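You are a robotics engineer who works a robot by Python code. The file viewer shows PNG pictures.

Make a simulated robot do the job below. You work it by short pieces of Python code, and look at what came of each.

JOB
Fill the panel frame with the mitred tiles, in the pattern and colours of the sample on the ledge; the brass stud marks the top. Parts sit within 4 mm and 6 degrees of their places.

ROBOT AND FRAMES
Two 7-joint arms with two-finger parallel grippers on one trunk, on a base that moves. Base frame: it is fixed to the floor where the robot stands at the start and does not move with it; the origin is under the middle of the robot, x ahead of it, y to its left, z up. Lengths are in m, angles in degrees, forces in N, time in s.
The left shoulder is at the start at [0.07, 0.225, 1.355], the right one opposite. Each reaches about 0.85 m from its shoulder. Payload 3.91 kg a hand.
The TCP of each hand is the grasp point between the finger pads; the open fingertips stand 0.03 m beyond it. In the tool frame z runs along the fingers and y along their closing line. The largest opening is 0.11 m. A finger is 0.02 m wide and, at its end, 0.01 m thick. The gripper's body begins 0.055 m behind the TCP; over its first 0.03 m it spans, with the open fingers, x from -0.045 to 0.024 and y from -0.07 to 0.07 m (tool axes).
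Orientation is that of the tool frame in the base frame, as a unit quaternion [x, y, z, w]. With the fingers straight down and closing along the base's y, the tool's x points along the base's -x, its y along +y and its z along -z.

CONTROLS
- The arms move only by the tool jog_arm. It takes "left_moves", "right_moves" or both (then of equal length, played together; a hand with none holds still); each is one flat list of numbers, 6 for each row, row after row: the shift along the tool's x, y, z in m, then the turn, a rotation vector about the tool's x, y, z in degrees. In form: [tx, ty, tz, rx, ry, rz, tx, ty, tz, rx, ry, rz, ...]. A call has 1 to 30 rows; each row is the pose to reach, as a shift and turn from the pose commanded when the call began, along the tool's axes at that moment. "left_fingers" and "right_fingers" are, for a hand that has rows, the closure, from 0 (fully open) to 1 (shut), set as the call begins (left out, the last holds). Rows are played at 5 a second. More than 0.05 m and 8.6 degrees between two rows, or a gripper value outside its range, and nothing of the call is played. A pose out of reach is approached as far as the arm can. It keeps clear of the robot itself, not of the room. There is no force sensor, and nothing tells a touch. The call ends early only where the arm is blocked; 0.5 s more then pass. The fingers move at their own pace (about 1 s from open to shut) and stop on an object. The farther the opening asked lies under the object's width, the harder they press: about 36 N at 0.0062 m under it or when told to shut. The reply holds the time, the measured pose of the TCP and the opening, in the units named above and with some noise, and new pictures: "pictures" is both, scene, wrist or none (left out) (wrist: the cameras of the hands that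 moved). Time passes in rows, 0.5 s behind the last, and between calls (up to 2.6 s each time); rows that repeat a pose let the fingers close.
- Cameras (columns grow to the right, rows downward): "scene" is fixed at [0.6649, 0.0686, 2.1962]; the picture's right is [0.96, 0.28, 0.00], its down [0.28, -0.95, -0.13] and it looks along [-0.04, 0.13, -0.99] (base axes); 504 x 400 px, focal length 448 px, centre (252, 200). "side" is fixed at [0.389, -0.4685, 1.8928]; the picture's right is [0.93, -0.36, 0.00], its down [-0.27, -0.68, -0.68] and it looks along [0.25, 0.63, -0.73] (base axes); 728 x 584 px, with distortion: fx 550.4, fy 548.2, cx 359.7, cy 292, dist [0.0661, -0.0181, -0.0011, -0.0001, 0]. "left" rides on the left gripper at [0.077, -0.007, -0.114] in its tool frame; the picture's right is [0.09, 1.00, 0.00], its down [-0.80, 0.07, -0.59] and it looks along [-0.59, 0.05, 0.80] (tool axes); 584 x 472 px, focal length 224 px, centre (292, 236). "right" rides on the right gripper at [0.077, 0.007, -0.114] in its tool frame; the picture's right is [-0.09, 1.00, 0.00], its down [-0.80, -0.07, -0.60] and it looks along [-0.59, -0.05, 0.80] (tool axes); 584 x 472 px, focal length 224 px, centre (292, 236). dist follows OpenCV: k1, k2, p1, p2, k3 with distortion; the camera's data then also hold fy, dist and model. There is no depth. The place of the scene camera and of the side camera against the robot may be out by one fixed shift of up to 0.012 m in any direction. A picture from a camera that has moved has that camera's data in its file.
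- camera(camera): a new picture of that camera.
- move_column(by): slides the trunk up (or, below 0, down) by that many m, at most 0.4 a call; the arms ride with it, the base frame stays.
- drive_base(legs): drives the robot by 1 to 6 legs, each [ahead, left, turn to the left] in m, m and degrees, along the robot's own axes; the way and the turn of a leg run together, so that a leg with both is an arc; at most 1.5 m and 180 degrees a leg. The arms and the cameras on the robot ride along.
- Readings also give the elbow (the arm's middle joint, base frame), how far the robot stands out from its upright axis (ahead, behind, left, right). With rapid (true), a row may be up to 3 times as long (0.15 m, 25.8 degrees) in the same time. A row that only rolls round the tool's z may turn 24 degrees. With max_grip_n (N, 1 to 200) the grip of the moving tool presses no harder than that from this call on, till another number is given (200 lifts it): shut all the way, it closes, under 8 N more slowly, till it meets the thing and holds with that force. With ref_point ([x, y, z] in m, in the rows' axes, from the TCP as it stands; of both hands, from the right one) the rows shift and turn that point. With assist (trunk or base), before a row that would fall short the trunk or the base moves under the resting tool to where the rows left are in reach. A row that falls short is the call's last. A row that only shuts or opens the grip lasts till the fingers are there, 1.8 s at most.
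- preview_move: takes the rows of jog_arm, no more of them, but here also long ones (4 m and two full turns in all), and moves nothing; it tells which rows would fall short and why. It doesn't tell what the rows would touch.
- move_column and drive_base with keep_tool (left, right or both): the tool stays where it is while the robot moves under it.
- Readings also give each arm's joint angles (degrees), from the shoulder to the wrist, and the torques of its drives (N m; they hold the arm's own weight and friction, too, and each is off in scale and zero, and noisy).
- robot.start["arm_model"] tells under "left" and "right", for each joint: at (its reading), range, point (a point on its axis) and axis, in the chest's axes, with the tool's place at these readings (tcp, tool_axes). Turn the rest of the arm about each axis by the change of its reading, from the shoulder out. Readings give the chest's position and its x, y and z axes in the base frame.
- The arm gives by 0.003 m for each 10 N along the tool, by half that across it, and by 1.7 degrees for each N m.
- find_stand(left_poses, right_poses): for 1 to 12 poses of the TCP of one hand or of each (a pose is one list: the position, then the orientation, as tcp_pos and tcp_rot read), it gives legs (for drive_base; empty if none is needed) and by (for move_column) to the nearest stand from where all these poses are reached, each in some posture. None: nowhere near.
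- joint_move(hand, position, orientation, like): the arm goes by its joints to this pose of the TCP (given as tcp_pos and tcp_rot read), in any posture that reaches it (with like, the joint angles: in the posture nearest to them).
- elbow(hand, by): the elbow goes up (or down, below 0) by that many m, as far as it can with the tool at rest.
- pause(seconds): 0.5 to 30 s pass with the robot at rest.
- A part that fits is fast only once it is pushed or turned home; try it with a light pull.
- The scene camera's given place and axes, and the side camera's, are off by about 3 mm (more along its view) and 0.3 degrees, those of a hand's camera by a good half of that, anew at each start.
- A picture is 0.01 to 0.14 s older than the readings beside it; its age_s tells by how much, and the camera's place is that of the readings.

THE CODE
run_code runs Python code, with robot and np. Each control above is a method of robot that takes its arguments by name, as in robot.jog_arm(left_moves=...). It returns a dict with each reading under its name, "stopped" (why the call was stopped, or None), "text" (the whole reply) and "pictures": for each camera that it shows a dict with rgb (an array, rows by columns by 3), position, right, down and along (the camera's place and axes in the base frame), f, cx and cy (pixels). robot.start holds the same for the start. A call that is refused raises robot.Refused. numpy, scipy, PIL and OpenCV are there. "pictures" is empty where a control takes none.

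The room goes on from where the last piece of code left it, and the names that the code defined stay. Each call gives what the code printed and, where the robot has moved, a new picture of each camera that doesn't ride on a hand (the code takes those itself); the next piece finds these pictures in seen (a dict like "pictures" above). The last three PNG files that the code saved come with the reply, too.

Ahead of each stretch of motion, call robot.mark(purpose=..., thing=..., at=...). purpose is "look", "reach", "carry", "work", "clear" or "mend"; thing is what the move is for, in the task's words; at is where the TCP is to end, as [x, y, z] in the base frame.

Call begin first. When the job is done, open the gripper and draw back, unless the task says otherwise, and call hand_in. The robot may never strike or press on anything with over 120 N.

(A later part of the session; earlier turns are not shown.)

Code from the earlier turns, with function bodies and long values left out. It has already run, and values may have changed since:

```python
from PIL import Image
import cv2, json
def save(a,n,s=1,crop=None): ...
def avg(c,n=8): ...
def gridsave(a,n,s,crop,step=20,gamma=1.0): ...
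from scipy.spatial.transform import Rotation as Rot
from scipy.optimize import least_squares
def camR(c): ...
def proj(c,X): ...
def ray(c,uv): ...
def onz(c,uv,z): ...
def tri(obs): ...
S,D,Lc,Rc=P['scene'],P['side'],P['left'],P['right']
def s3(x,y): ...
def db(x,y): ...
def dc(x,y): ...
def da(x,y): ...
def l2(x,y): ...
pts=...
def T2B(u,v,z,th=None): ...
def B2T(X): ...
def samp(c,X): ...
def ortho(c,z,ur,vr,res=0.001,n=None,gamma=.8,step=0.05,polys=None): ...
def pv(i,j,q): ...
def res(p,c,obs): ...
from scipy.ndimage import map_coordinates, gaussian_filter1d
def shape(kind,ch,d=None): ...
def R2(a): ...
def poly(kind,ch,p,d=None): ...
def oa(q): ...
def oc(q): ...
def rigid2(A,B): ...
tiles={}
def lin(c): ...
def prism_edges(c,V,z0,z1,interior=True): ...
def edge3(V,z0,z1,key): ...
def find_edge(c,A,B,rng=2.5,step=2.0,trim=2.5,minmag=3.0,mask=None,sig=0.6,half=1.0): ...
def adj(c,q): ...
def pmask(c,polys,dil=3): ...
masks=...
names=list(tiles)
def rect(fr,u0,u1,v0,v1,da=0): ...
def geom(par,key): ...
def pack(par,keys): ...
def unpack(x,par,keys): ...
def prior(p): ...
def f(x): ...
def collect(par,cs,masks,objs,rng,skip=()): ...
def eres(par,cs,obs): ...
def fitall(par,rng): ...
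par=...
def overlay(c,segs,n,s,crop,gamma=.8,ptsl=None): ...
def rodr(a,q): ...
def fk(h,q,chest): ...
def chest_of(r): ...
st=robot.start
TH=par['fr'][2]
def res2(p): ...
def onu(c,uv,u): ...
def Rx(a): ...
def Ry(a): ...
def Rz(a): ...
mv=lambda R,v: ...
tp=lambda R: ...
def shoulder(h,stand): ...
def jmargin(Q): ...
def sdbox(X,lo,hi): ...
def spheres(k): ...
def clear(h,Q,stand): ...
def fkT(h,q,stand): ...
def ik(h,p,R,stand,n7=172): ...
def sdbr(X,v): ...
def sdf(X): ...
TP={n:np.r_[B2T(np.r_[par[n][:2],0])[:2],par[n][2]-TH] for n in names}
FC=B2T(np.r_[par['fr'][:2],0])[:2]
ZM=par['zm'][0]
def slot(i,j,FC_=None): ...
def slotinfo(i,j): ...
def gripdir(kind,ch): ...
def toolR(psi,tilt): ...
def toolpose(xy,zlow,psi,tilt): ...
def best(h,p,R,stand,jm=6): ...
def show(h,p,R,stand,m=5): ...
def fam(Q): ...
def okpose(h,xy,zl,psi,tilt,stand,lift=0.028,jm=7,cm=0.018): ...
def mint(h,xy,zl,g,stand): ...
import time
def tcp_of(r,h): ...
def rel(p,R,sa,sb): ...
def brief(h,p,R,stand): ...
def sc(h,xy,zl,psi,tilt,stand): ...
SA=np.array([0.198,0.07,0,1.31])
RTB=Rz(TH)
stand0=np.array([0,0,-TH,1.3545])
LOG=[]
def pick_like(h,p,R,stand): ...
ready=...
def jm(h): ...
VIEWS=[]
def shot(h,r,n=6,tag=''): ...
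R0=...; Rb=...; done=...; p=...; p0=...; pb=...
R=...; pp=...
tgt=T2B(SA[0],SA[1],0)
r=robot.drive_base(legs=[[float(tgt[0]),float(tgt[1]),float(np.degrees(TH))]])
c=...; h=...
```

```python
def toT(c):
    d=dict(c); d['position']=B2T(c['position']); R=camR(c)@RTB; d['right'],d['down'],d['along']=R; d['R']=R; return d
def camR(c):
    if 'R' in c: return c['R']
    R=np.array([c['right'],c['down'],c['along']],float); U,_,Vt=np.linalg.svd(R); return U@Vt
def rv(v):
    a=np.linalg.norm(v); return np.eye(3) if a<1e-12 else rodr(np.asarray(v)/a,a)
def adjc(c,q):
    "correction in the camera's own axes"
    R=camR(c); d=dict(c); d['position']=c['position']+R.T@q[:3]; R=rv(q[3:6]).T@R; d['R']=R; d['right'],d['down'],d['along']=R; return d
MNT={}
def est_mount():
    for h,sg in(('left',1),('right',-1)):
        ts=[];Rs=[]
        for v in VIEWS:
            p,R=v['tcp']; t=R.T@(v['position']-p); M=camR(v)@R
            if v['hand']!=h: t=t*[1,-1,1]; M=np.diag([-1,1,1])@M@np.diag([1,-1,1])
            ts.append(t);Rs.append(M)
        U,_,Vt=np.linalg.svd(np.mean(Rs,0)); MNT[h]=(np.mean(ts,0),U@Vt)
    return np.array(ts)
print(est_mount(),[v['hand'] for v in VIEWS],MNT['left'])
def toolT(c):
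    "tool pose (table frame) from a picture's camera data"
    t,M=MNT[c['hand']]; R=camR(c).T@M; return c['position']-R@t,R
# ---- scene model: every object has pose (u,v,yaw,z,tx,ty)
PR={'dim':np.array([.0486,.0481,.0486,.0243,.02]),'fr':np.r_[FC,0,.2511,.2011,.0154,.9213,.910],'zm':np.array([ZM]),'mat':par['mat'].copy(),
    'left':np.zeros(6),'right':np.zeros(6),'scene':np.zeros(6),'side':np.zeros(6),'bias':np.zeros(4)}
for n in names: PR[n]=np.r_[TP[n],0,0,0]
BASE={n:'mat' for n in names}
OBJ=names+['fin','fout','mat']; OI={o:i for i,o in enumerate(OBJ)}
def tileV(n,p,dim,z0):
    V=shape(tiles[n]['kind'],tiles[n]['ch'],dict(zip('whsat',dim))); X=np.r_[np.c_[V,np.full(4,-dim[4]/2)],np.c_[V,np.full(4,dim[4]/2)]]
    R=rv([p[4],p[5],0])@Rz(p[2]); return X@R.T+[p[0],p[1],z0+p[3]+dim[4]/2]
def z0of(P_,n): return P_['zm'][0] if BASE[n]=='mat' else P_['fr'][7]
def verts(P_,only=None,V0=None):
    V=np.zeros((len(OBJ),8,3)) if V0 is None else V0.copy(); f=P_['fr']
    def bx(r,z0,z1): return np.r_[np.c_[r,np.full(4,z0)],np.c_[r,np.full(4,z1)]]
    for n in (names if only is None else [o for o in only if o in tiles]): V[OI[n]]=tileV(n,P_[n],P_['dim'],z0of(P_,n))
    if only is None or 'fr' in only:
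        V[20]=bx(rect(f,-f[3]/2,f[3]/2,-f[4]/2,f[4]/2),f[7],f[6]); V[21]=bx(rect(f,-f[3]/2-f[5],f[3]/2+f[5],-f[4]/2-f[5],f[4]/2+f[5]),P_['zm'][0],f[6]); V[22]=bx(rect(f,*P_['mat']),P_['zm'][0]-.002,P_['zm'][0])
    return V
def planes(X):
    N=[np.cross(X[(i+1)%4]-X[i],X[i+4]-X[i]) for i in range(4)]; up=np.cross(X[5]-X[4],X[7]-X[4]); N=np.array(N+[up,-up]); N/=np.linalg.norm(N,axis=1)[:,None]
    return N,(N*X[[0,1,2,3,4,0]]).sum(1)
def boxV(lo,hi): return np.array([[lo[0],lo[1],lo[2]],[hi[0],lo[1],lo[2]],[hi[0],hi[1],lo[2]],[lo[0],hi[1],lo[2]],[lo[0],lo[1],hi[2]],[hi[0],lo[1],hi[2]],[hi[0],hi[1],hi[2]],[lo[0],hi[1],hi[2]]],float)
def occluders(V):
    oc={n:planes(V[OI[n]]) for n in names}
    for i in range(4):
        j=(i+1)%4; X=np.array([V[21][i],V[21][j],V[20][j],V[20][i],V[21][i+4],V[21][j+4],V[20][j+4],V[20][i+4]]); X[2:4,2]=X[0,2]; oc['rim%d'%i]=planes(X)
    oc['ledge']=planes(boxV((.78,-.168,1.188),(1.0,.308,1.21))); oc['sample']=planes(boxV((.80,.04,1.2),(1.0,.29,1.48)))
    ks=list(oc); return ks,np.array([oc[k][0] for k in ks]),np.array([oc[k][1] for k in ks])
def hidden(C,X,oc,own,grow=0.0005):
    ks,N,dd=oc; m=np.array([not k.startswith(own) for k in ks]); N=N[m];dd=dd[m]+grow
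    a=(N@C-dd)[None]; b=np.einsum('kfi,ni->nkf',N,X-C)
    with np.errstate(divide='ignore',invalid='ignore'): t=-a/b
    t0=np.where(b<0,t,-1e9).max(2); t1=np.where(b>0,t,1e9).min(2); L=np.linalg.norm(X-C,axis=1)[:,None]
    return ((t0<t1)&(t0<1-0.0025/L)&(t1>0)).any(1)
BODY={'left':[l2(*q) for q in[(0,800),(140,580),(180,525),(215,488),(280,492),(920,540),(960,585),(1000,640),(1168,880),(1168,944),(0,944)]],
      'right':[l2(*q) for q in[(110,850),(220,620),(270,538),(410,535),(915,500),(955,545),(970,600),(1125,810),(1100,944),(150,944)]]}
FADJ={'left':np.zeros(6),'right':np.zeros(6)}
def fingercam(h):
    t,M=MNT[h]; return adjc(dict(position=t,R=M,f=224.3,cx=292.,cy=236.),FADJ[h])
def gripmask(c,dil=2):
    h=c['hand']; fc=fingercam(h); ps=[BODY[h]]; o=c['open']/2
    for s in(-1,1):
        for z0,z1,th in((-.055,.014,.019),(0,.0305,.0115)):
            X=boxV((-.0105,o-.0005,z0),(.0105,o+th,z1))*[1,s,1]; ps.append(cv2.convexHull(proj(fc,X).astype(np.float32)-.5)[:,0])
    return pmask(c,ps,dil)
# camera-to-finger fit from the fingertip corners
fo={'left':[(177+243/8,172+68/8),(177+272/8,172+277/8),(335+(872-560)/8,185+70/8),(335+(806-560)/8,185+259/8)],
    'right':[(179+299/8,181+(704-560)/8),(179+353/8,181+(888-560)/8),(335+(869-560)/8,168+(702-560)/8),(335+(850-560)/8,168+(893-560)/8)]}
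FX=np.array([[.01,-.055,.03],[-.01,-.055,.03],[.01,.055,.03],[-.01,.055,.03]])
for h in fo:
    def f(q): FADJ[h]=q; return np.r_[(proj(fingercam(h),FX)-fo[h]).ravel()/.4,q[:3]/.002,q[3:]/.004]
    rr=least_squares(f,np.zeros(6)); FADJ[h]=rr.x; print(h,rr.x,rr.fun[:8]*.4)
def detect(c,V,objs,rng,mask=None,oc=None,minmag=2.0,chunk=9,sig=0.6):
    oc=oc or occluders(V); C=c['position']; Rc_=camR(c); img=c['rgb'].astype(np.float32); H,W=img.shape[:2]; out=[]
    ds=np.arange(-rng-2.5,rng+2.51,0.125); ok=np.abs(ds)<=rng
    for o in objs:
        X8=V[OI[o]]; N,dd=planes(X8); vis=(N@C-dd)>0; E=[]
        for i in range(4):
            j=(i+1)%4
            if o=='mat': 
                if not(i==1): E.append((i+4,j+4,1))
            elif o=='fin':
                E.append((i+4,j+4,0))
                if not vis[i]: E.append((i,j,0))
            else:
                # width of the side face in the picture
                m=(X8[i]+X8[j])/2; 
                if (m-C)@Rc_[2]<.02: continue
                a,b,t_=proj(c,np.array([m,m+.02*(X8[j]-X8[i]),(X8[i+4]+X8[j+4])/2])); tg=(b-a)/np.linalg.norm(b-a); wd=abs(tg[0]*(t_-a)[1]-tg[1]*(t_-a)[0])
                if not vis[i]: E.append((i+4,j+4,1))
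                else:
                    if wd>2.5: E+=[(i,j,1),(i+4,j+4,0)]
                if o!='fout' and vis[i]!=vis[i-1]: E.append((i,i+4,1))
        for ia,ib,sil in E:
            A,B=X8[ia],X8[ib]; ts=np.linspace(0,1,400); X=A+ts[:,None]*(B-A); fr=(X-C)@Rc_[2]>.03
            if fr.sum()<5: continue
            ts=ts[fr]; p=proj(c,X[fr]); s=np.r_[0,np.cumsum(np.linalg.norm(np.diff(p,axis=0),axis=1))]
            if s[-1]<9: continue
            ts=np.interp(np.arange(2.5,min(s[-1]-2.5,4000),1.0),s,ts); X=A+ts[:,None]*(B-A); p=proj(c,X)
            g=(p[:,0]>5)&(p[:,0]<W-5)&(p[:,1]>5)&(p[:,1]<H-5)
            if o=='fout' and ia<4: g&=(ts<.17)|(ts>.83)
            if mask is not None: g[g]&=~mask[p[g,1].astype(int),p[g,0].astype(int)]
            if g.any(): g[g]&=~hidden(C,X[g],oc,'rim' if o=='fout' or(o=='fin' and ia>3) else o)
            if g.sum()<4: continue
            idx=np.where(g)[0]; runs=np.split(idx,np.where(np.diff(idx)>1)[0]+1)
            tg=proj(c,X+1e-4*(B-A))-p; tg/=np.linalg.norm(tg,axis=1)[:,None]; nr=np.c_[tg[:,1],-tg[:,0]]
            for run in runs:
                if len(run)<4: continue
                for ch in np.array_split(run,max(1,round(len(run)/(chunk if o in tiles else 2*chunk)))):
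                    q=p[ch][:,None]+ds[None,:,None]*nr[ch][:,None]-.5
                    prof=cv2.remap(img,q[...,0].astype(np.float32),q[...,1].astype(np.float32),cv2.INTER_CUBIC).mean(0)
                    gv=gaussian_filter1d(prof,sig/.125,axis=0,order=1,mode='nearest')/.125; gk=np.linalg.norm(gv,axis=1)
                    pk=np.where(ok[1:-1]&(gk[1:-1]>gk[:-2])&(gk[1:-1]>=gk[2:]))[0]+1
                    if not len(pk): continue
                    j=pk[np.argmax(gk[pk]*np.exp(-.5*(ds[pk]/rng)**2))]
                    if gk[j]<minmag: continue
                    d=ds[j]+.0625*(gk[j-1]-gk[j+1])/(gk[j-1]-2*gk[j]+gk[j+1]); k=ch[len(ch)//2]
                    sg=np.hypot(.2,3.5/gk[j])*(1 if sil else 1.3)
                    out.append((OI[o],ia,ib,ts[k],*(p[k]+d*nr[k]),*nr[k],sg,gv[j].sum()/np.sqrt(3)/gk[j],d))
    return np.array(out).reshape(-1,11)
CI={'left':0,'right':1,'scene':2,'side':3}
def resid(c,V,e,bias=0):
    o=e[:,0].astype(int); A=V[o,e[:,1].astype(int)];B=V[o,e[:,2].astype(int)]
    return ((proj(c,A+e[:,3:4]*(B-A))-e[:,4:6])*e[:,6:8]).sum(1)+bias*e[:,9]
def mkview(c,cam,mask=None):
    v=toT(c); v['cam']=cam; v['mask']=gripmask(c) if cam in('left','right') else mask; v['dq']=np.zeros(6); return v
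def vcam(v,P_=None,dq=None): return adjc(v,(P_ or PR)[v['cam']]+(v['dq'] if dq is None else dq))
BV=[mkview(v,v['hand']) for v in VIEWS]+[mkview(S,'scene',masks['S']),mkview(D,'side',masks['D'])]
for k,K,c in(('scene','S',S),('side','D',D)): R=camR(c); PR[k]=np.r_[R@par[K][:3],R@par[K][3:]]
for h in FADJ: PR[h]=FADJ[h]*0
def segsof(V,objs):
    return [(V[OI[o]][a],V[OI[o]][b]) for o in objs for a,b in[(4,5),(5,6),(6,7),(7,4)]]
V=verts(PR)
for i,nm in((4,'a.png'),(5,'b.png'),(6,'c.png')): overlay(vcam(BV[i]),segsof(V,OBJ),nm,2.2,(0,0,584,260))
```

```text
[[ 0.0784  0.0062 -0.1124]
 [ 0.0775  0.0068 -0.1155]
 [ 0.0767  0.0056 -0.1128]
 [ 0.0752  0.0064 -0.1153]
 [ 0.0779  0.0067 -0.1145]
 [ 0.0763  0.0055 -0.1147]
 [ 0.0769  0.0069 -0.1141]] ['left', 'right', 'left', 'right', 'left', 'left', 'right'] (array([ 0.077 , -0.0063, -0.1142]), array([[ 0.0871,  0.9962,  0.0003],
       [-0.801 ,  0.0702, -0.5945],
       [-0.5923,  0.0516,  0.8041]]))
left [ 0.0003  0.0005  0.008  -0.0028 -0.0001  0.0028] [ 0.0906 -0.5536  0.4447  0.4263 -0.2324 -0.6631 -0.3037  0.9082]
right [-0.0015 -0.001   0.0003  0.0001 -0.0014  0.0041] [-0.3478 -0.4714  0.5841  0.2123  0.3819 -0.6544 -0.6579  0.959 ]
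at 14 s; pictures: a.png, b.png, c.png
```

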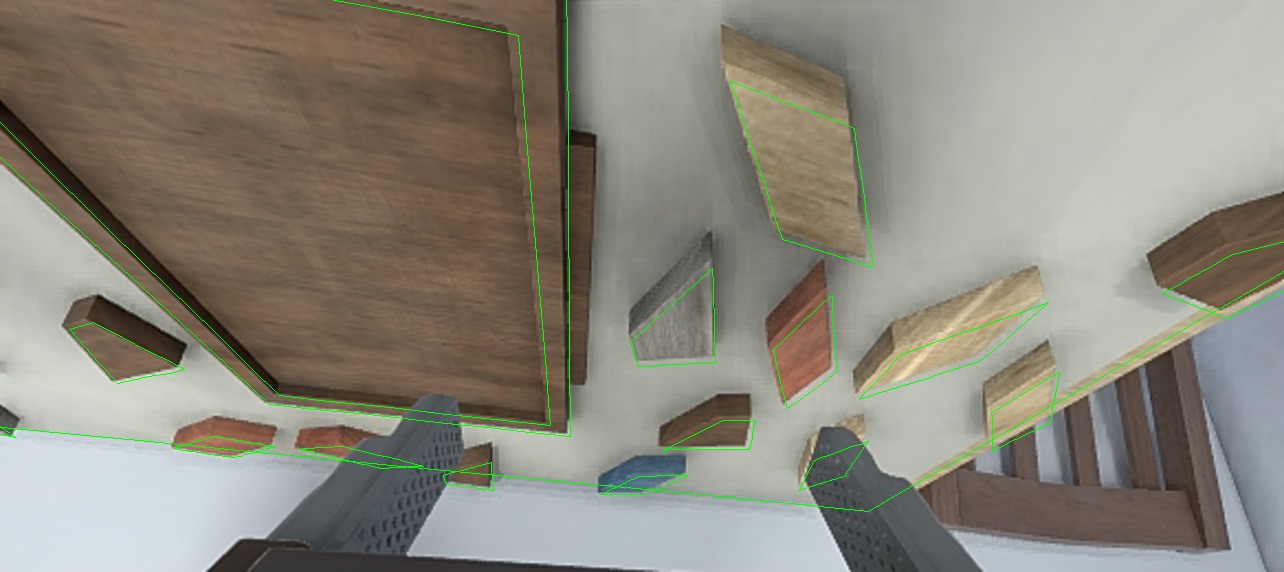

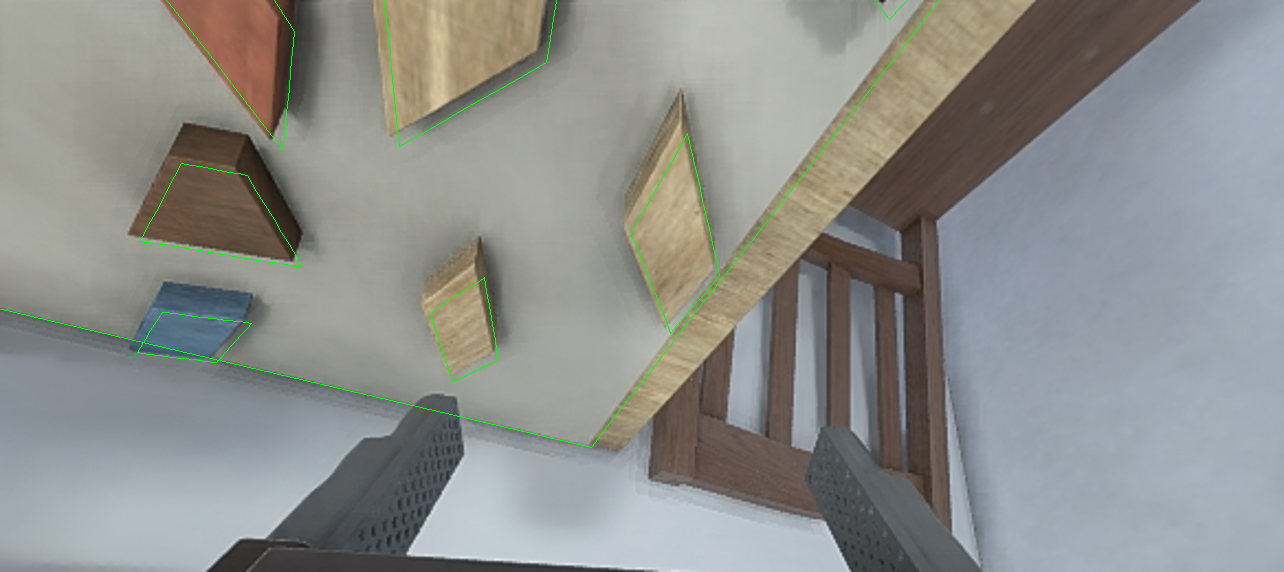

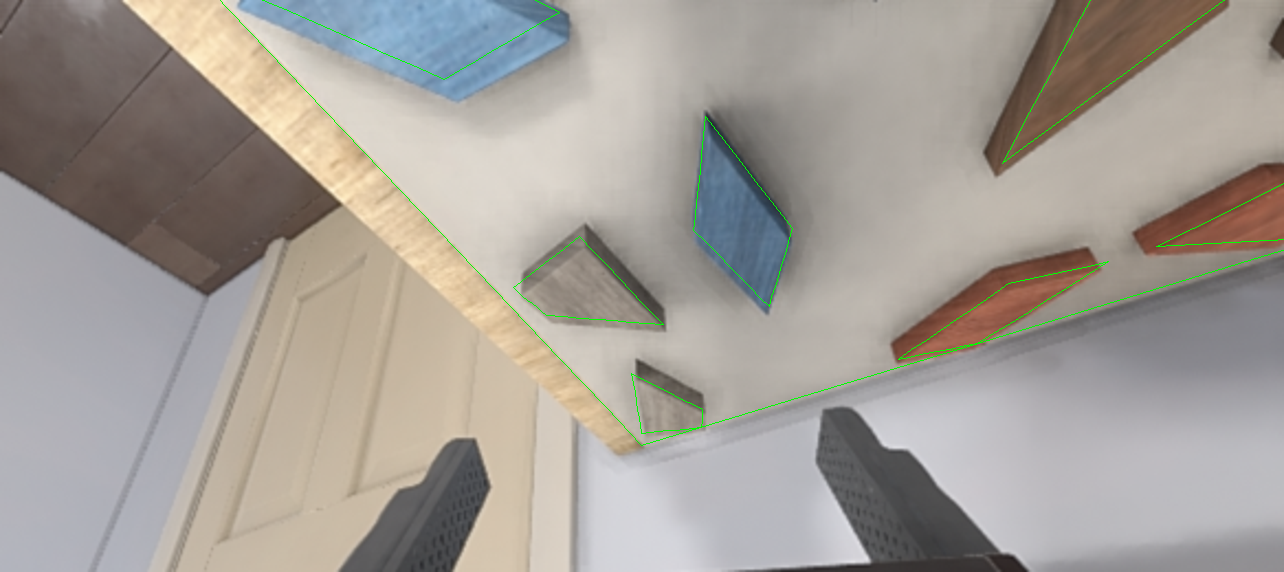

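```python
def fitview(v,objs,rngs=(6,4,2.5,1.5),ps=(.005,.01)):
    V=verts(PR); oc=occluders(V)
    for rng in rngs:
        e=detect(vcam(v),V,objs,rng,v['mask'],oc,minmag=3)
        e=e[e[:,8]<.7] if rng>3 else e
        f=lambda q:np.r_[resid(vcam(v,dq=q),V,e)/e[:,8],q[:3]/ps[0],q[3:]/ps[1]]
        rr=least_squares(f,v['dq'],loss='cauchy',f_scale=max(1.5,rng),x_scale=.001); v['dq']=rr.x
    return len(e),np.median(np.abs(rr.fun[:-6]*e[:,8]))
for v in BV:
    print(v['cam'],v.get('tag'),fitview(v,OBJ),v['dq']*1000)
```

```text
left start (221, np.float64(0.1346482190326351)) [-0.0159  0.0854 -0.2396 -1.569   3.7119  2.6483]
right start (87, np.float64(0.2287833147146306)) [-2.7792 -4.6434 -2.441  -1.8671  1.8946  0.632 ]
left  (220, np.float64(0.12397977081816458)) [-0.0083  0.0464 -0.2778 -1.4303  3.7576  2.6904]
right  (93, np.float64(0.2620469272711187)) [ -3.8139   1.7582 -10.9835  -1.4713  -4.5931  -7.1339]
left  (255, np.float64(0.25667919074434087)) [ 2.4426  2.3509  0.971  -1.3429  0.968   4.109 ]
left drive (147, np.float64(0.19632277332789538)) [1.9797 2.3042 2.4293 1.453  3.6416 2.7968]
right drive (194, np.float64(0.2969483144305221)) [ 0.1811 -0.6619 -8.3866  0.7315 -8.1133 -2.2566]
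scene None (104, np.float64(0.17517648077170073)) [ 1.15   -0.2192 -0.6465 -0.1457 -0.8836  0.386 ]
side None (298, np.float64(0.15970688130775978)) [ 0.2479 -0.1067  0.1957  0.048  -0.1715 -0.2018]
at 14 s; pictures: none, as the robot has not moved
```

```python
PR['fl']=np.zeros(4); PR['k1']=np.zeros(2)
def vcam(v,P_=None,dq=None):
    P_=P_ or PR; c=adjc(v,P_[v['cam']]+(v['dq'] if dq is None else dq)); s=1+P_['fl'][CI[v['cam']]]; c['f']=v['f']*s
    if 'fy' in c: c['fy']=v['fy']*s
    return c
def bundle(views,rng,flp=1e-5,vp=(.0002,.0004),free=None,verbose=True,fingers=False,extra=None):
    V=verts(PR); oc=occluders(V); free=free or names
    es=[detect(vcam(v),V,v.get('objs',OBJ),rng,v['mask'],oc) for v in views]
    gk=['dim','fr','zm','mat','left','right','scene','side','bias','fl']
    x0=np.r_[pack(PR,gk),np.concatenate([PR[n][:3] for n in free]),np.concatenate([v['dq'] for v in views])]; ng=len(pack(PR,gk)); nt=3*len(free)
    def up(x):
        P_=unpack(x,PR,gk)
        for i,n in enumerate(free): P_[n]=np.r_[x[ng+3*i:ng+3*i+3],PR[n][3:]]
        return P_,x[ng+nt:].reshape(-1,6)
    def f(x):
        P_,dq=up(x); V=verts(P_); r=[]
        for v,e,q in zip(views,es,dq): r.append(resid(vcam(v,P_,q),V,e,P_['bias'][CI[v['cam']]])/e[:,8])
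        r=np.concatenate(r); r=np.sign(r)*1.5*np.sqrt(np.log1p((r/1.5)**2))
        pr=[(dq[:,:3]/vp[0]).ravel(),(dq[:,3:]/vp[1]).ravel(),P_['fl']/flp,P_['bias']/.3]
        for k in('left','right'): pr+=[P_[k][:3]/[.002,.002,.005],P_[k][3:]/.004]
        for k in('scene','side'): pr+=[P_[k][:3]/.008,P_[k][3:]/.006]
        if fingers:
            for h in fo:
                t,M=MNT[h]; c=adjc(dict(position=t,R=M,f=224.3*(1+P_['fl'][CI[h]]),cx=292.,cy=236.),P_[h]); pr.append((proj(c,FX)-fo[h]).ravel()/.5)
        return np.r_[r,np.concatenate(pr)]
    rr=least_squares(f,x0,x_scale='jac',max_nfev=15); P_,dq=up(rr.x); PR.update(P_)
    for v,q in zip(views,dq): v['dq']=q
    if verbose:
        V=verts(PR); print('cost',rr.cost,len(rr.fun),[round(np.median(np.abs(resid(vcam(v),V,e,PR['bias'][CI[v['cam']]]))),2) for v,e in zip(views,es)])
        for k in gk: print('  ',k,PR[k]*(1 if k in('bias',) else 1000))
    return rr
t0=time.time()
import copy
for it,rng in enumerate((2,1.5,1.2)): rr=bundle(BV,rng,flp=.02,verbose=it==2,vp=(.001,.002) if it==0 else (.0002,.0004))
print(np.array([v['dq'] for v in BV])*1000,time.time()-t0)
```

```text
cost 461.89166698401004 1591 [np.float64(0.08), np.float64(0.11), np.float64(0.08), np.float64(0.09), np.float64(0.11), np.float64(0.09), np.float64(0.08), np.float64(0.2), np.float64(0.12)]
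   dim [48.8757 48.643  48.6144 24.5452 18.7912]
   fr [694.7564  67.5059   3.3789 250.835  200.7022  15.471  920.5541 910.8815]
   zm [901.4834]
   mat [-1.7007e+02  1.3731e+09 -3.4268e+02  8.8364e+02  7.6196e-02]
   left [-1.2319  1.31    2.6796 -1.6398  3.6356  0.3117]
   right [-1.2908 -0.9141 -1.5588 -2.6951 -2.2567 -1.1951]
   scene [ 15.0742   4.2018   0.4855   3.7114 -12.4102   0.9681]
   side [ 8.143  -0.1681 -0.7057  1.5016 -1.4418 -2.3439]
   bias [ 0.0628 -0.0394  0.1375  0.0151]
   fl [ 2.5178 -3.9279  1.1091  2.9723]
[[-0.7243  0.2106 -0.518  -1.1696  0.8976 -0.4064]
 [-0.1993 -0.061   0.7362  1.0826 -0.7006 -0.482 ]
 [-0.7182  0.2117 -0.5469 -0.9456  0.9451 -0.3845]
 [-0.1352  0.0431 -0.8549 -1.322  -0.0345 -0.4836]
 [ 0.8557  0.6159  0.4471 -0.1236 -0.7069  1.8452]
 [ 0.3621 -0.7373  0.7818  1.8897 -0.3806 -0.9731]
 [ 0.08   -0.2754 -0.2461 -0.3941  0.0339  0.7116]
 [ 0.2269  0.0857  0.0041  0.4319 -1.3755  0.0912]
 [ 0.1604 -0.0732 -0.0493  0.0919 -0.1904 -0.2386]] 11.0962815284729
at 14 s; pictures: none, as the robot has not moved
```

```python
PR['mat']=par['mat'].copy(); PR['mat'][:2]-=0.002; PR['fl']*=0; MAT0=PR['mat'].copy()
def blob(c,uv,r=7):
    u,v=int(uv[0]),int(uv[1]); g=c['rgb'][v-r-3:v+r+4,u-r-3:u+r+4].mean(2); return g
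W_=Image.new('RGB',(1200,600))
sc0={'left':[(137.5,269),(211.5,273),(380.5,283),(446,286.5)],'right':[(158,288),(217,284),(368.5,274.5),(434,270.5)]}
for a,(h,c) in enumerate((('left',Lc),('right',Rc))):
    for b,uv in enumerate(sc0[h]):
        cr=(int(uv[0])-10,int(uv[1])-10,int(uv[0])+10,int(uv[1])+10); W_.paste(overlay(c,[],None,15,cr,.7,[uv]),(300*b,300*a))
W_.save('a.png')
PR['fg']=np.array([.01,-.01,.055,.03, .024,-.06,.057,.03])
def fgres(P_):
    g=P_['fg']; out=[(g[:5]-[.01,-.01,.055,.03,.024])/[.0007,.0007,.0003,.0006,.001]]
    F=np.array([[g[0],-g[2],g[3]],[g[1],-g[2],g[3]],[g[0],g[2],g[3]],[g[1],g[2],g[3]],[g[4],-g[6],g[5]],[g[4],-g[7],g[5]],[g[4],g[7],g[5]],[g[4],g[6],g[5]]])
    for h in fo:
        t,M=MNT[h]; c=adjc(dict(position=t,R=M,f=224.3*(1+P_['fl'][CI[h]]),cx=292.,cy=236.),P_[h]); out.append((proj(c,F)-np.r_[fo[h],sc0[h]]).ravel()/.35)
    return np.concatenate(out)
ks=['left','right','fg']
rr=least_squares(lambda x:np.r_[fgres(unpack(x,PR,ks)),x[:3]/[.002,.002,.005],x[3:6]/.004,x[6:9]/[.002,.002,.005],x[9:12]/.004],pack(PR,ks),x_scale=.001)
print(rr.x*1000,rr.fun)
```

```text
[ -0.0001   0.8312   7.9114  -0.8936   1.5293   3.1873  -1.2191  -0.9047   0.2549   0.8897  -2.6823   3.55     9.6049  -9.4148  55.1216  29.9015  23.7643
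 -63.6288  44.5937  24.4715] [-0.5645  0.836   0.4055 -0.1642 -0.2357  0.0082  0.1269  0.4132 -0.7376 -0.7946 -0.2458  0.1426  0.7667  0.4571 -0.216  -0.5798  0.4177 -0.2024 -0.4485
  0.4401  0.3178 -1.0425  0.268   0.5892 -1.0632  1.3695 -0.1108 -1.1198  1.021  -0.0478 -0.23    0.2575  0.4559 -0.1693  0.0905  0.0009 -0.3964 -0.
  0.4156  1.5823 -0.2234  0.3823  0.7968 -0.6095 -0.4524  0.051   0.2224 -0.6706  0.8875]
at 14 s; pictures: a.png
```

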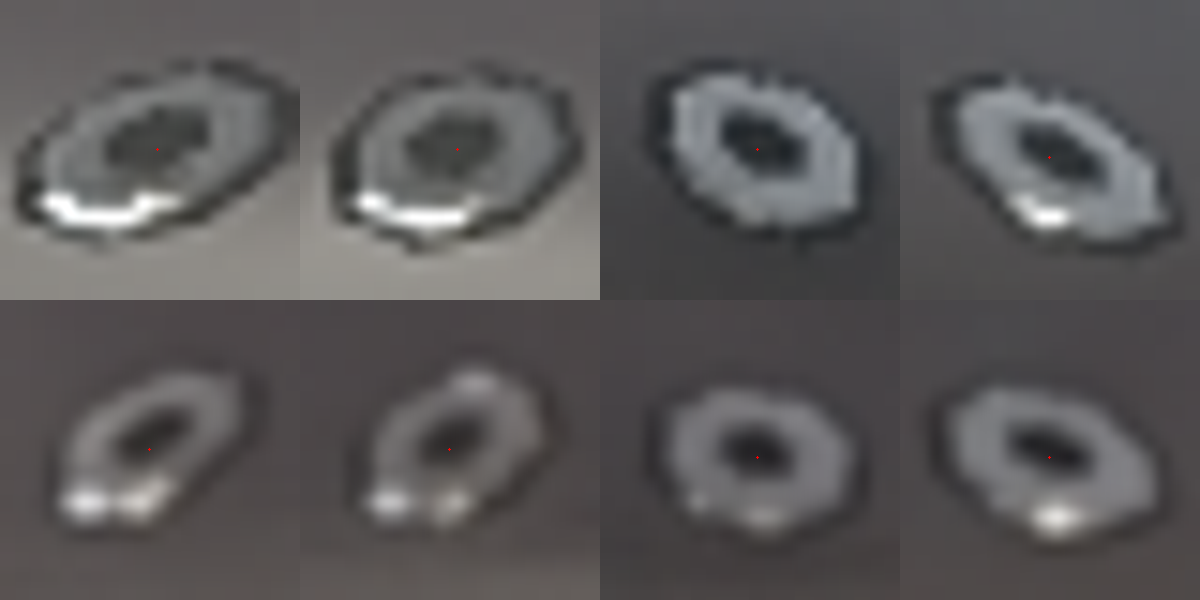

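```python
sc0={'left':[(137.9,268.8),(211.6,273.1),(380.6,282.8),(446.5,286.3)],'right':[(158.1,287.3),(217.2,283.4),(368.5,274.3),(434.1,270.0)]}
PR.update(unpack(rr.x,PR,ks))
def bundle(views,rng,flp=1e-5,vp=(.0005,.001),free=None,verbose=True):
    V=verts(PR); oc=occluders(V); free=names if free is None else free
    es=[detect(vcam(v),V,v.get('objs',OBJ),rng,v['mask'],oc) for v in views]
    gk=['dim','fr','zm','mat','left','right','scene','side','bias','fl','fg']
    x0=np.r_[pack(PR,gk),np.concatenate([PR[n][:3] for n in free]),np.concatenate([v['dq'] for v in views])]; ng=len(pack(PR,gk)); nt=3*len(free)
    def up(x):
        P_=unpack(x,PR,gk)
        for i,n in enumerate(free): P_[n]=np.r_[x[ng+3*i:ng+3*i+3],PR[n][3:]]
        return P_,x[ng+nt:].reshape(-1,6)
    def f(x):
        P_,dq=up(x); V=verts(P_); r=[]
        for v,e,q in zip(views,es,dq): r.append(resid(vcam(v,P_,q),V,e,P_['bias'][CI[v['cam']]])/e[:,8])
        r=np.concatenate(r); r=np.sign(r)*1.5*np.sqrt(np.log1p((r/1.5)**2))
        pr=[(dq[:,:3]/vp[0]).ravel(),(dq[:,3:]/vp[1]).ravel(),P_['fl']/flp,P_['bias']/.3,(P_['mat']-MAT0)/.01,fgres(P_)*2,(x[ng:ng+nt]-x0[ng:ng+nt])/.05]
        for k in('left','right'): pr+=[P_[k][:3]/[.002,.002,.005],P_[k][3:]/.004]
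        for k in('scene','side'): pr+=[P_[k][:3]/.008,P_[k][3:]/.006]
        return np.r_[r,np.concatenate(pr)]
    rr=least_squares(f,x0,x_scale=.001,max_nfev=15); P_,dq=up(rr.x); PR.update(P_)
    for v,q in zip(views,dq): v['dq']=q
    if verbose:
        V=verts(PR); print('cost',rr.cost,len(rr.fun),[float(round(np.median(np.abs(resid(vcam(v),V,e,PR['bias'][CI[v['cam']]]))),2)) for v,e in zip(views,es)])
        for k in gk: print('  ',k,PR[k]*(1 if k in('bias',) else 1000))
    return rr
for v in BV: fitview(v,OBJ[:-1],(4,2.5,1.5))
for it,rng in enumerate((2.5,1.5,1.2)): rr=bundle(BV,rng,verbose=it==2)
print(np.array([v['dq'] for v in BV])*1000)
V=verts(PR)
def allsegs(V,objs): return [(V[OI[o]][a],V[OI[o]][b]) for o in objs for a,b in[(4,5),(5,6),(6,7),(7,4)]]
for i,nm in((4,'a.png'),(5,'b.png'),(6,'c.png')):
    v=BV[i]; e=detect(vcam(v),V,OBJ,1.2,v['mask']); overlay(vcam(v),segsof(V,OBJ),nm,2.4,(0,0,584,240),ptsl=e[:,4:6])
```

```text
cost 421.13150966328664 1807 [0.08, 0.12, 0.08, 0.09, 0.11, 0.09, 0.09, 0.15, 0.13]
   dim [48.9501 48.8653 48.8214 24.428  18.9116]
   fr [696.8715  68.0132   1.0621 251.1245 201.0175  15.4455 918.0149 908.2614]
   zm [898.9208]
   mat [-170.2559  287.4134 -470.1757  468.7686    0.1773]
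   left [-0.2016  0.7456  6.6608 -2.0344  2.7004  2.6476]
   right [-1.2849 -0.8788 -1.1555  0.2264 -2.5303  1.5107]
   scene [ 3.8242  2.5428  2.762   2.7934 -3.4936  0.1207]
   side [ 8.6588  0.4204  4.2297  1.6862 -0.675  -0.9253]
   bias [ 0.0456 -0.0378  0.1338 -0.0085]
   fl [-0.0001  0.      0.     -0.    ]
   fg [  9.9088  -9.2277  55.4218  29.6167  23.8431 -63.954   45.2733  24.8262]
[[-0.0512  1.1611 -0.9032 -0.8519  0.6382 -1.272 ]
 [ 0.0679 -0.249   0.7748 -0.4974 -0.2247 -1.4519]
 [-0.0949  1.1073 -0.9422 -0.7884  0.7577 -1.198 ]
 [-0.385  -1.08   -0.5951 -0.3291 -0.1876 -0.5057]
 [ 0.647  -0.0591 -0.1696  0.6121 -0.9561  0.3978]
 [-0.7458 -1.1643  0.3705  1.1279 -0.6086 -0.9139]
 [ 0.0238 -0.089  -0.0737  0.8541 -0.403  -2.2522]
 [ 0.0149  0.0099  0.0108  0.0776 -0.097   0.0034]
 [ 0.0338  0.0016  0.0165  0.0468 -0.0187 -0.0257]]
at 14 s; pictures: a.png, b.png, c.png
```

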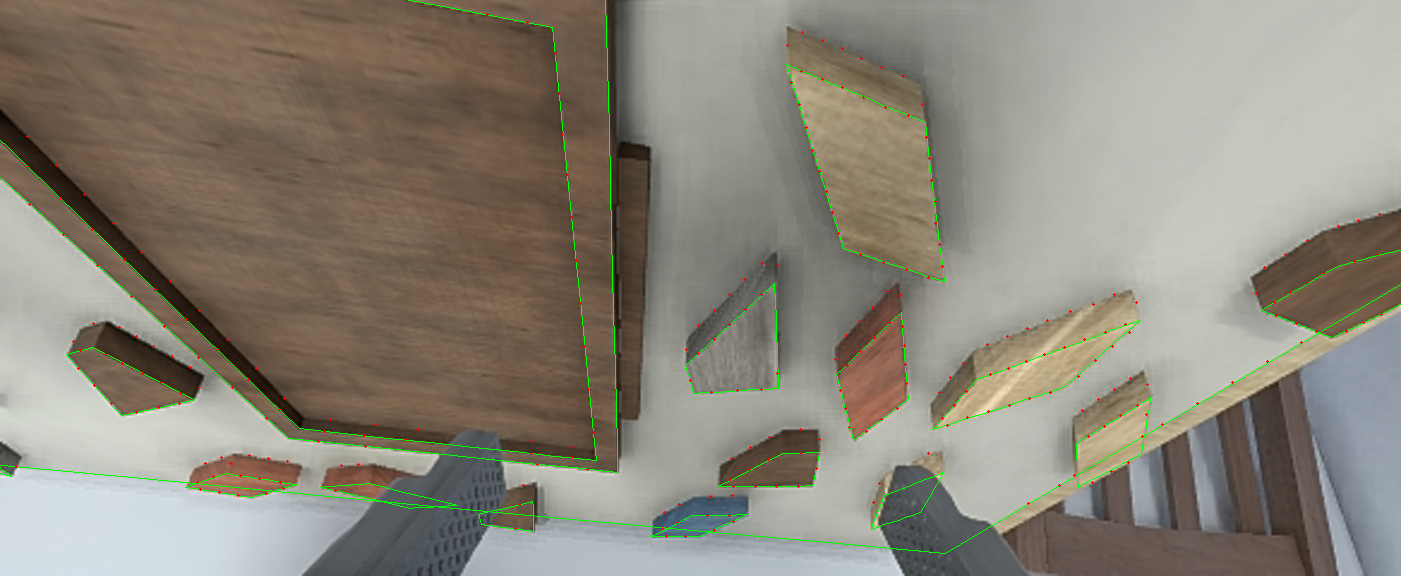

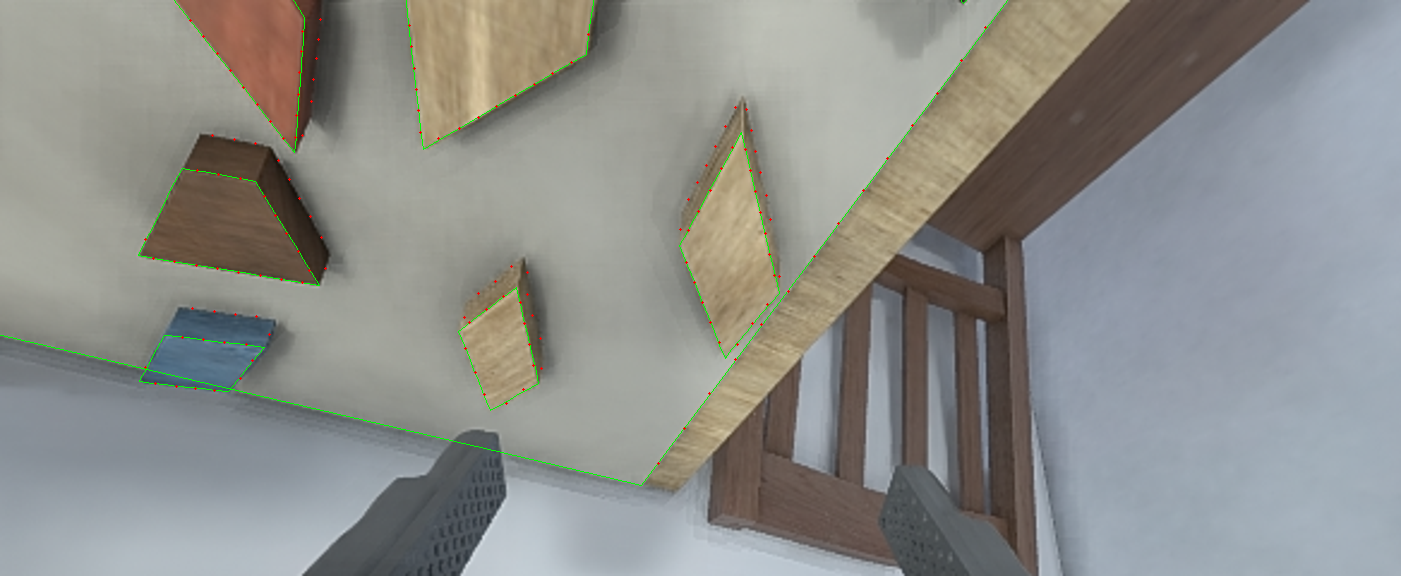

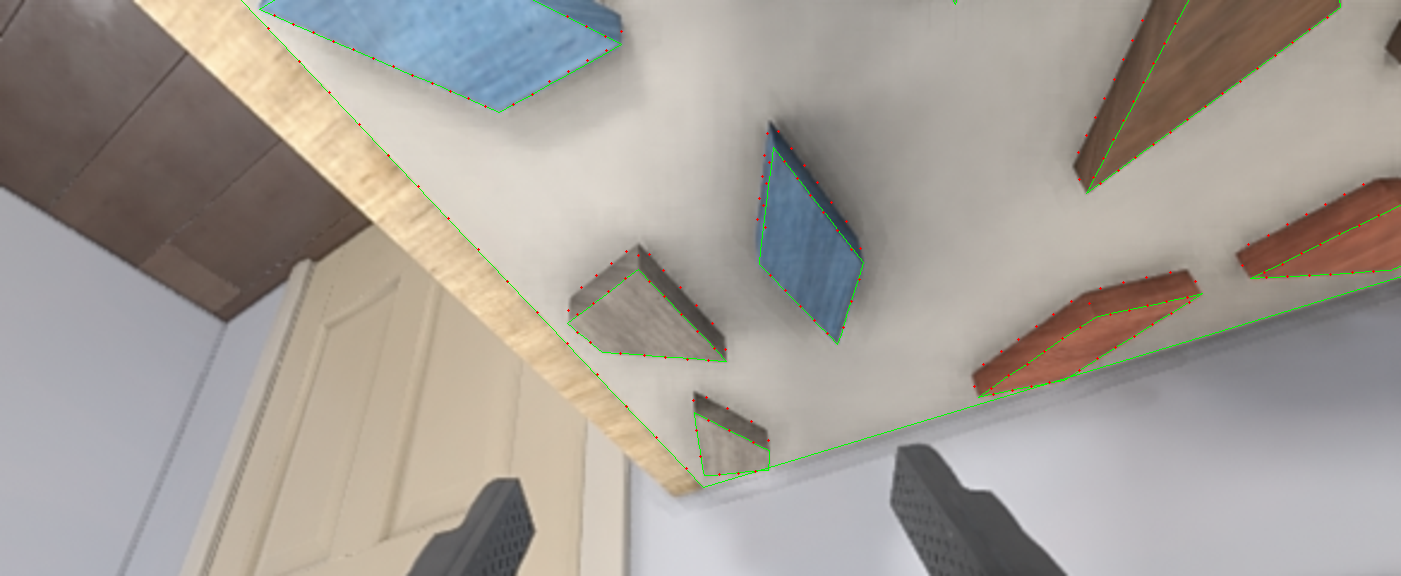

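```python
def stand_of(r):
    c=B2T(r['chest position']); ax=np.array(r['chest axes'][0]); hd=np.arctan2(ax[1],ax[0])-TH
    return np.array([c[0]-.0045*np.cos(hd),c[1]-.0045*np.sin(hd),hd,c[2]])
ST=stand_of(r); print(ST)
for h in('left','right'): print(fkT(h,r[h+'_joint angles'],ST)['p']-B2T(r[h+'_tcp_pos']))
def rows_to(C,poses):
    p0,R0=C; return np.array([np.r_[R0.T@(p-p0),np.degrees(Rot.from_matrix(R0.T@R).as_rotvec())] for p,R in poses])
CMD={h:toolT(v) for h,v in(('left',BV[5]),('right',BV[6]))}
for h in('left','right'):
  p,R=CMD[h]; W=p-.19*R[:,2]
  for roll in(0,45,90,150):
    ps=[]
    R1=R@Rz(np.radians(roll)); ps.append((p,R1))
    for a in range(2,34,2):
        R2_=R@Ry(np.radians(a))@Rz(np.radians(roll)); ps.append((W+.19*R2_[:,2],R2_))
    t=robot.preview_move(**{h+'_moves':rows_to(CMD[h],ps).ravel().tolist()})['text']; print(h,r[h+'_joint angles'][5],roll,t[:260])
```

```text
[ 0.1825  0.0958 -0.0098  1.3546]
[0.0015 0.0002 0.0025]
[0.0016 0.0008 0.0013]
left -85.5 0 left hand would fall short: row 7, 8, 9, 10, 11, 12, 13, 14, 15, 16, 17 (row 7: the arm would meet the robot's body; short by 0.009 m and 3.0 degrees; another posture of the arm reaches the last pose; with assist the robot looks for a place from which the rows
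left -85.5 45 left hand would fall short: row 17 (row 17: joint 6 at its end (1 is at the shoulder); short by 0.008 m and 2.0 degrees; another posture of the arm reaches the last pose; with assist the robot looks for a place from which the rows are in reach)
left -85.5 90 left hand would fall short: row 17 (row 17: joint 6 at its end (1 is at the shoulder); short by 0.008 m and 2.0 degrees; another posture of the arm reaches the last pose; with assist the robot looks for a place from which the rows are in reach)
left -85.5 150 left hand would fall short: row 17 (row 17: joint 6 at its end (1 is at the shoulder); short by 0.006 m and 2.0 degrees; another posture of the arm reaches the last pose; with assist the robot looks for a place from which the rows are in reach)
right -92.7 0 right hand would fall short: row 5, 6, 7, 8, 9, 10, 11, 12, 13, 14, 15, 16, 17 (row 5: the arm would meet the robot's body; short by 0.006 m and 2.0 degrees; another posture of the arm reaches the last pose; with assist the robot looks for a place from which t
right -92.7 45 right hand would fall short: row 13, 14, 15, 16, 17 (row 13: joint 6 at its end (1 is at the shoulder); short by 0.005 m and 2.0 degrees; another posture of the arm reaches the last pose; with assist the robot looks for a place from which the rows are in reach
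right -92.7 90 right hand would fall short: row 13, 14, 15, 16, 17 (row 13: joint 6 at its end (1 is at the shoulder); short by 0.004 m and 1.0 degrees; another posture of the arm reaches the last pose; with assist the robot looks for a place from which the rows are in reach
right -92.7 150 right hand would fall short: row 13, 14, 15, 16, 17 (row 13: joint 6 at its end (1 is at the shoulder); short by 0.004 m and 1.0 degrees; another posture of the arm reaches the last pose; with assist the robot looks for a place from which the rows are in reach
at 14 s; pictures: scene, side
```

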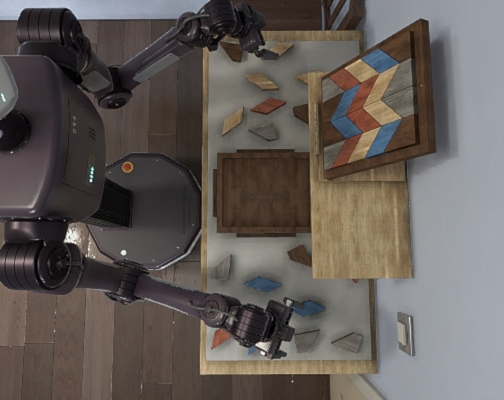

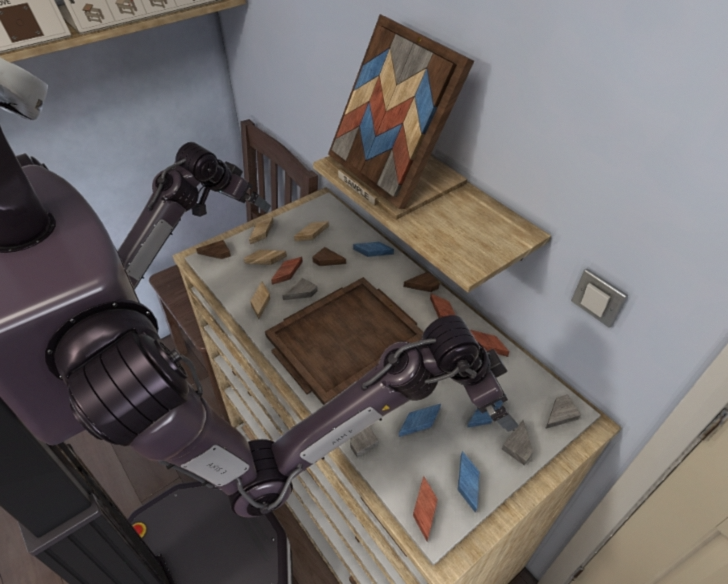

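```python
cS,cD=vcam(BV[-2]),vcam(BV[-1])
for k in('ledge near right','ledge near left'): print(k,tri([(cS,pts[k][0][1]),(cD,pts[k][1][1])])[0])
print('far',tri([(cS,s3(697,833)),(cD,(551.,235.5))])[0])
cl=vcam(BV[4]); print('under edge',onz(cl,np.array([2.,372.7]),1.19))
LZ=1.203
for z in(1.19,1.185): print(proj(cl,np.array([[.789,v,z] for v in(-.12,-.08,-.04)])))
def onuT(c,uv,u):
    d=ray(c,np.array(uv,float)); o=c['position']; return o+d*(u-o[0])/d[0]
print(onuT(cl,(2.,372.7),.789),onuT(cl,(2.,388.5),.789),onuT(vcam(BV[6]),(517,289),1.004),onuT(vcam(BV[5]),(53,295),1.004),onz(cl,np.array([11.,357]),1.185))
```

```text
ledge near right [ 0.7894 -0.1659  1.2044]
ledge near left [0.7903 0.3019 1.2053]
far [ 1.0049 -0.1655  1.2053]
under edge [ 0.7888 -0.0685  1.19  ]
[[-52.2781 371.8247]
 [ -9.7596 372.476 ]
 [ 31.2319 373.104 ]]
[[-49.8041 366.5501]
 [ -7.6048 367.2931]
 [ 33.0886 368.0095]]
[ 0.789  -0.0687  1.19  ] [ 0.789  -0.0627  1.2049] [ 1.004  -0.111   1.1052] [1.004  0.2483 1.1049] [ 0.8423 -0.1112  1.185 ]
at 14 s; pictures: none, as the robot has not moved
```

```python
def sdf(X):
    return np.minimum.reduce([sdbox(X,(0.789,-0.166,1.189),(1.03,0.302,1.205)),sdbox(X,(0.815,0.04,1.2),(1.03,0.29,1.48)),1.0-X[...,0],sdbox(X,(0.503,-0.44,0),(1.03,0.575,0.90)),
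       sdbox(X,(.84,-.125,1.183),(1.0,-.097,1.19)),sdbox(X,(.84,.234,1.183),(1.0,.262,1.19))])
def selfm(Q):
    "degrees to spare before the camera meets the forearm"
    return np.maximum(Q[...,5]+93,np.abs(Q[...,6])-42)
def patch(d,tilt):
    "centroid (along the lean, from the tip centre) of the pad area below the tile's top, lowest corner d deep"
    a=abs(tilt); x,z=np.meshgrid(np.linspace(-.0097,.0097,60),np.linspace(0,.02,60))
    hx=x*np.cos(a)+z*np.sin(a); hz=-x*np.sin(a)+z*np.cos(a)+.0097*np.sin(a); return hx[hz<=d].mean()
def toolpose(xy,zlow,psi,tilt,d=0.009):
    R=toolR(psi,tilt); tip=np.array([xy[0],xy[1],zlow+0.0097*np.sin(abs(tilt))])-Rz(psi)@[np.sign(tilt)*patch(d,tilt),0,0]
    return tip-0.0298*R[:,2],R
def sc(h,xy,zl,psi,tilt,stand):
    o=[]
    for ps,tl in((psi,tilt),(psi+180,-tilt)):
        b=best(h,*toolpose(xy,zl,np.radians(ps),np.radians(tl)),stand,3); s='--'
        if b is not None:
            Q,c=b; m=(Q[:,5]<-25)&(Q[:,1]<90)&(np.abs(Q[:,2])<90)&(Q[:,3]>12)&(selfm(Q)>0)
            if m.any(): s='%d'%np.minimum(c[m]*1000,jmargin(Q[m])*4).max()
        o.append(s)
    return '|'.join(o)
FC=PR['fr'][:2]
for z in(1.22,1.26,1.29,1.32,1.355,1.40,1.44):
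    s=np.r_[ST[:3],z]; o=''
    for lab,h,xy,psi,tl in[('redB','right',PR['redB'],245,(40,45)),('22','right',slot(2,2),135,(40,45)),('redC','right',PR['redC'],124,(38,43)),('33','right',slot(3,3),225,(40,)),('blueA','left',PR['blueA'],150,(35,)),('13','left',slot(1,3),225,(35,)),('31','left',slot(3,1),225,(35,)),
       ('brC','left',PR['brownC'],173,(40,45)),('brCr','right',PR['brownC'],173,(40,45)),('brD','right',PR['brownD'],295,(33,42)),('brB','left',PR['brownB'],284,(40,)),('gB','right',PR['greyB'],159,(28,))]:
        o+=' %s:'%lab+'/'.join(sc(h,xy,.925,psi,t,s) for t in tl)
    print(z,o)
```

```text
1.22  redB:25|25/28|28 22:--|--/--|-- redC:27|27/31|31 33:64|69 blueA:37|37 13:--|-- 31:21|21 brC:41|34/51|48 brCr:40|34/51|48 brD:--|--/--|-- brB:--|-- gB:53|24
1.26  redB:25|25/28|28 22:--|--/--|-- redC:27|27/31|31 33:64|80 blueA:37|37 13:--|-- 31:26|26 brC:35|34/51|48 brCr:37|34/50|48 brD:--|--/--|-- brB:--|-- gB:53|24
1.29  redB:25|25/28|28 22:20|20/17|17 redC:27|27/31|31 33:64|80 blueA:37|37 13:--|-- 31:25|25 brC:28|28/46|46 brCr:30|30/49|48 brD:--|--/--|-- brB:31|32 gB:53|24
1.32  redB:24|24/28|28 22:35|35/31|31 redC:19|19/31|31 33:64|80 blueA:37|35 13:14|14 31:22|22 brC:19|19/40|40 brCr:20|20/42|42 brD:26|26/32|33 brB:32|32 gB:53|24
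1.355  redB:--|--/--|-- 22:53|53/48|48 redC:--|--/--|-- 33:64|80 blueA:34|32 13:33|33 31:16|16 brC:--|--/28|28 brCr:--|--/--|-- brD:24|24/49|49 brB:32|32 gB:--|--
1.4  redB:--|--/--|-- 22:64|76/51|70 redC:--|--/--|-- 33:64|80 blueA:24|24 13:57|57 31:--|-- brC:--|--/--|-- brCr:--|--/--|-- brD:24|24/--|-- brB:--|-- gB:--|--
1.44  redB:--|--/--|-- 22:64|80/51|74 redC:--|--/--|-- 33:64|80 blueA:11|11 13:78|83 31:--|-- brC:--|--/--|-- brCr:--|--/--|-- brD:--|--/--|-- brB:--|-- gB:--|--
at 14 s; pictures: none, as the robot has not moved
```

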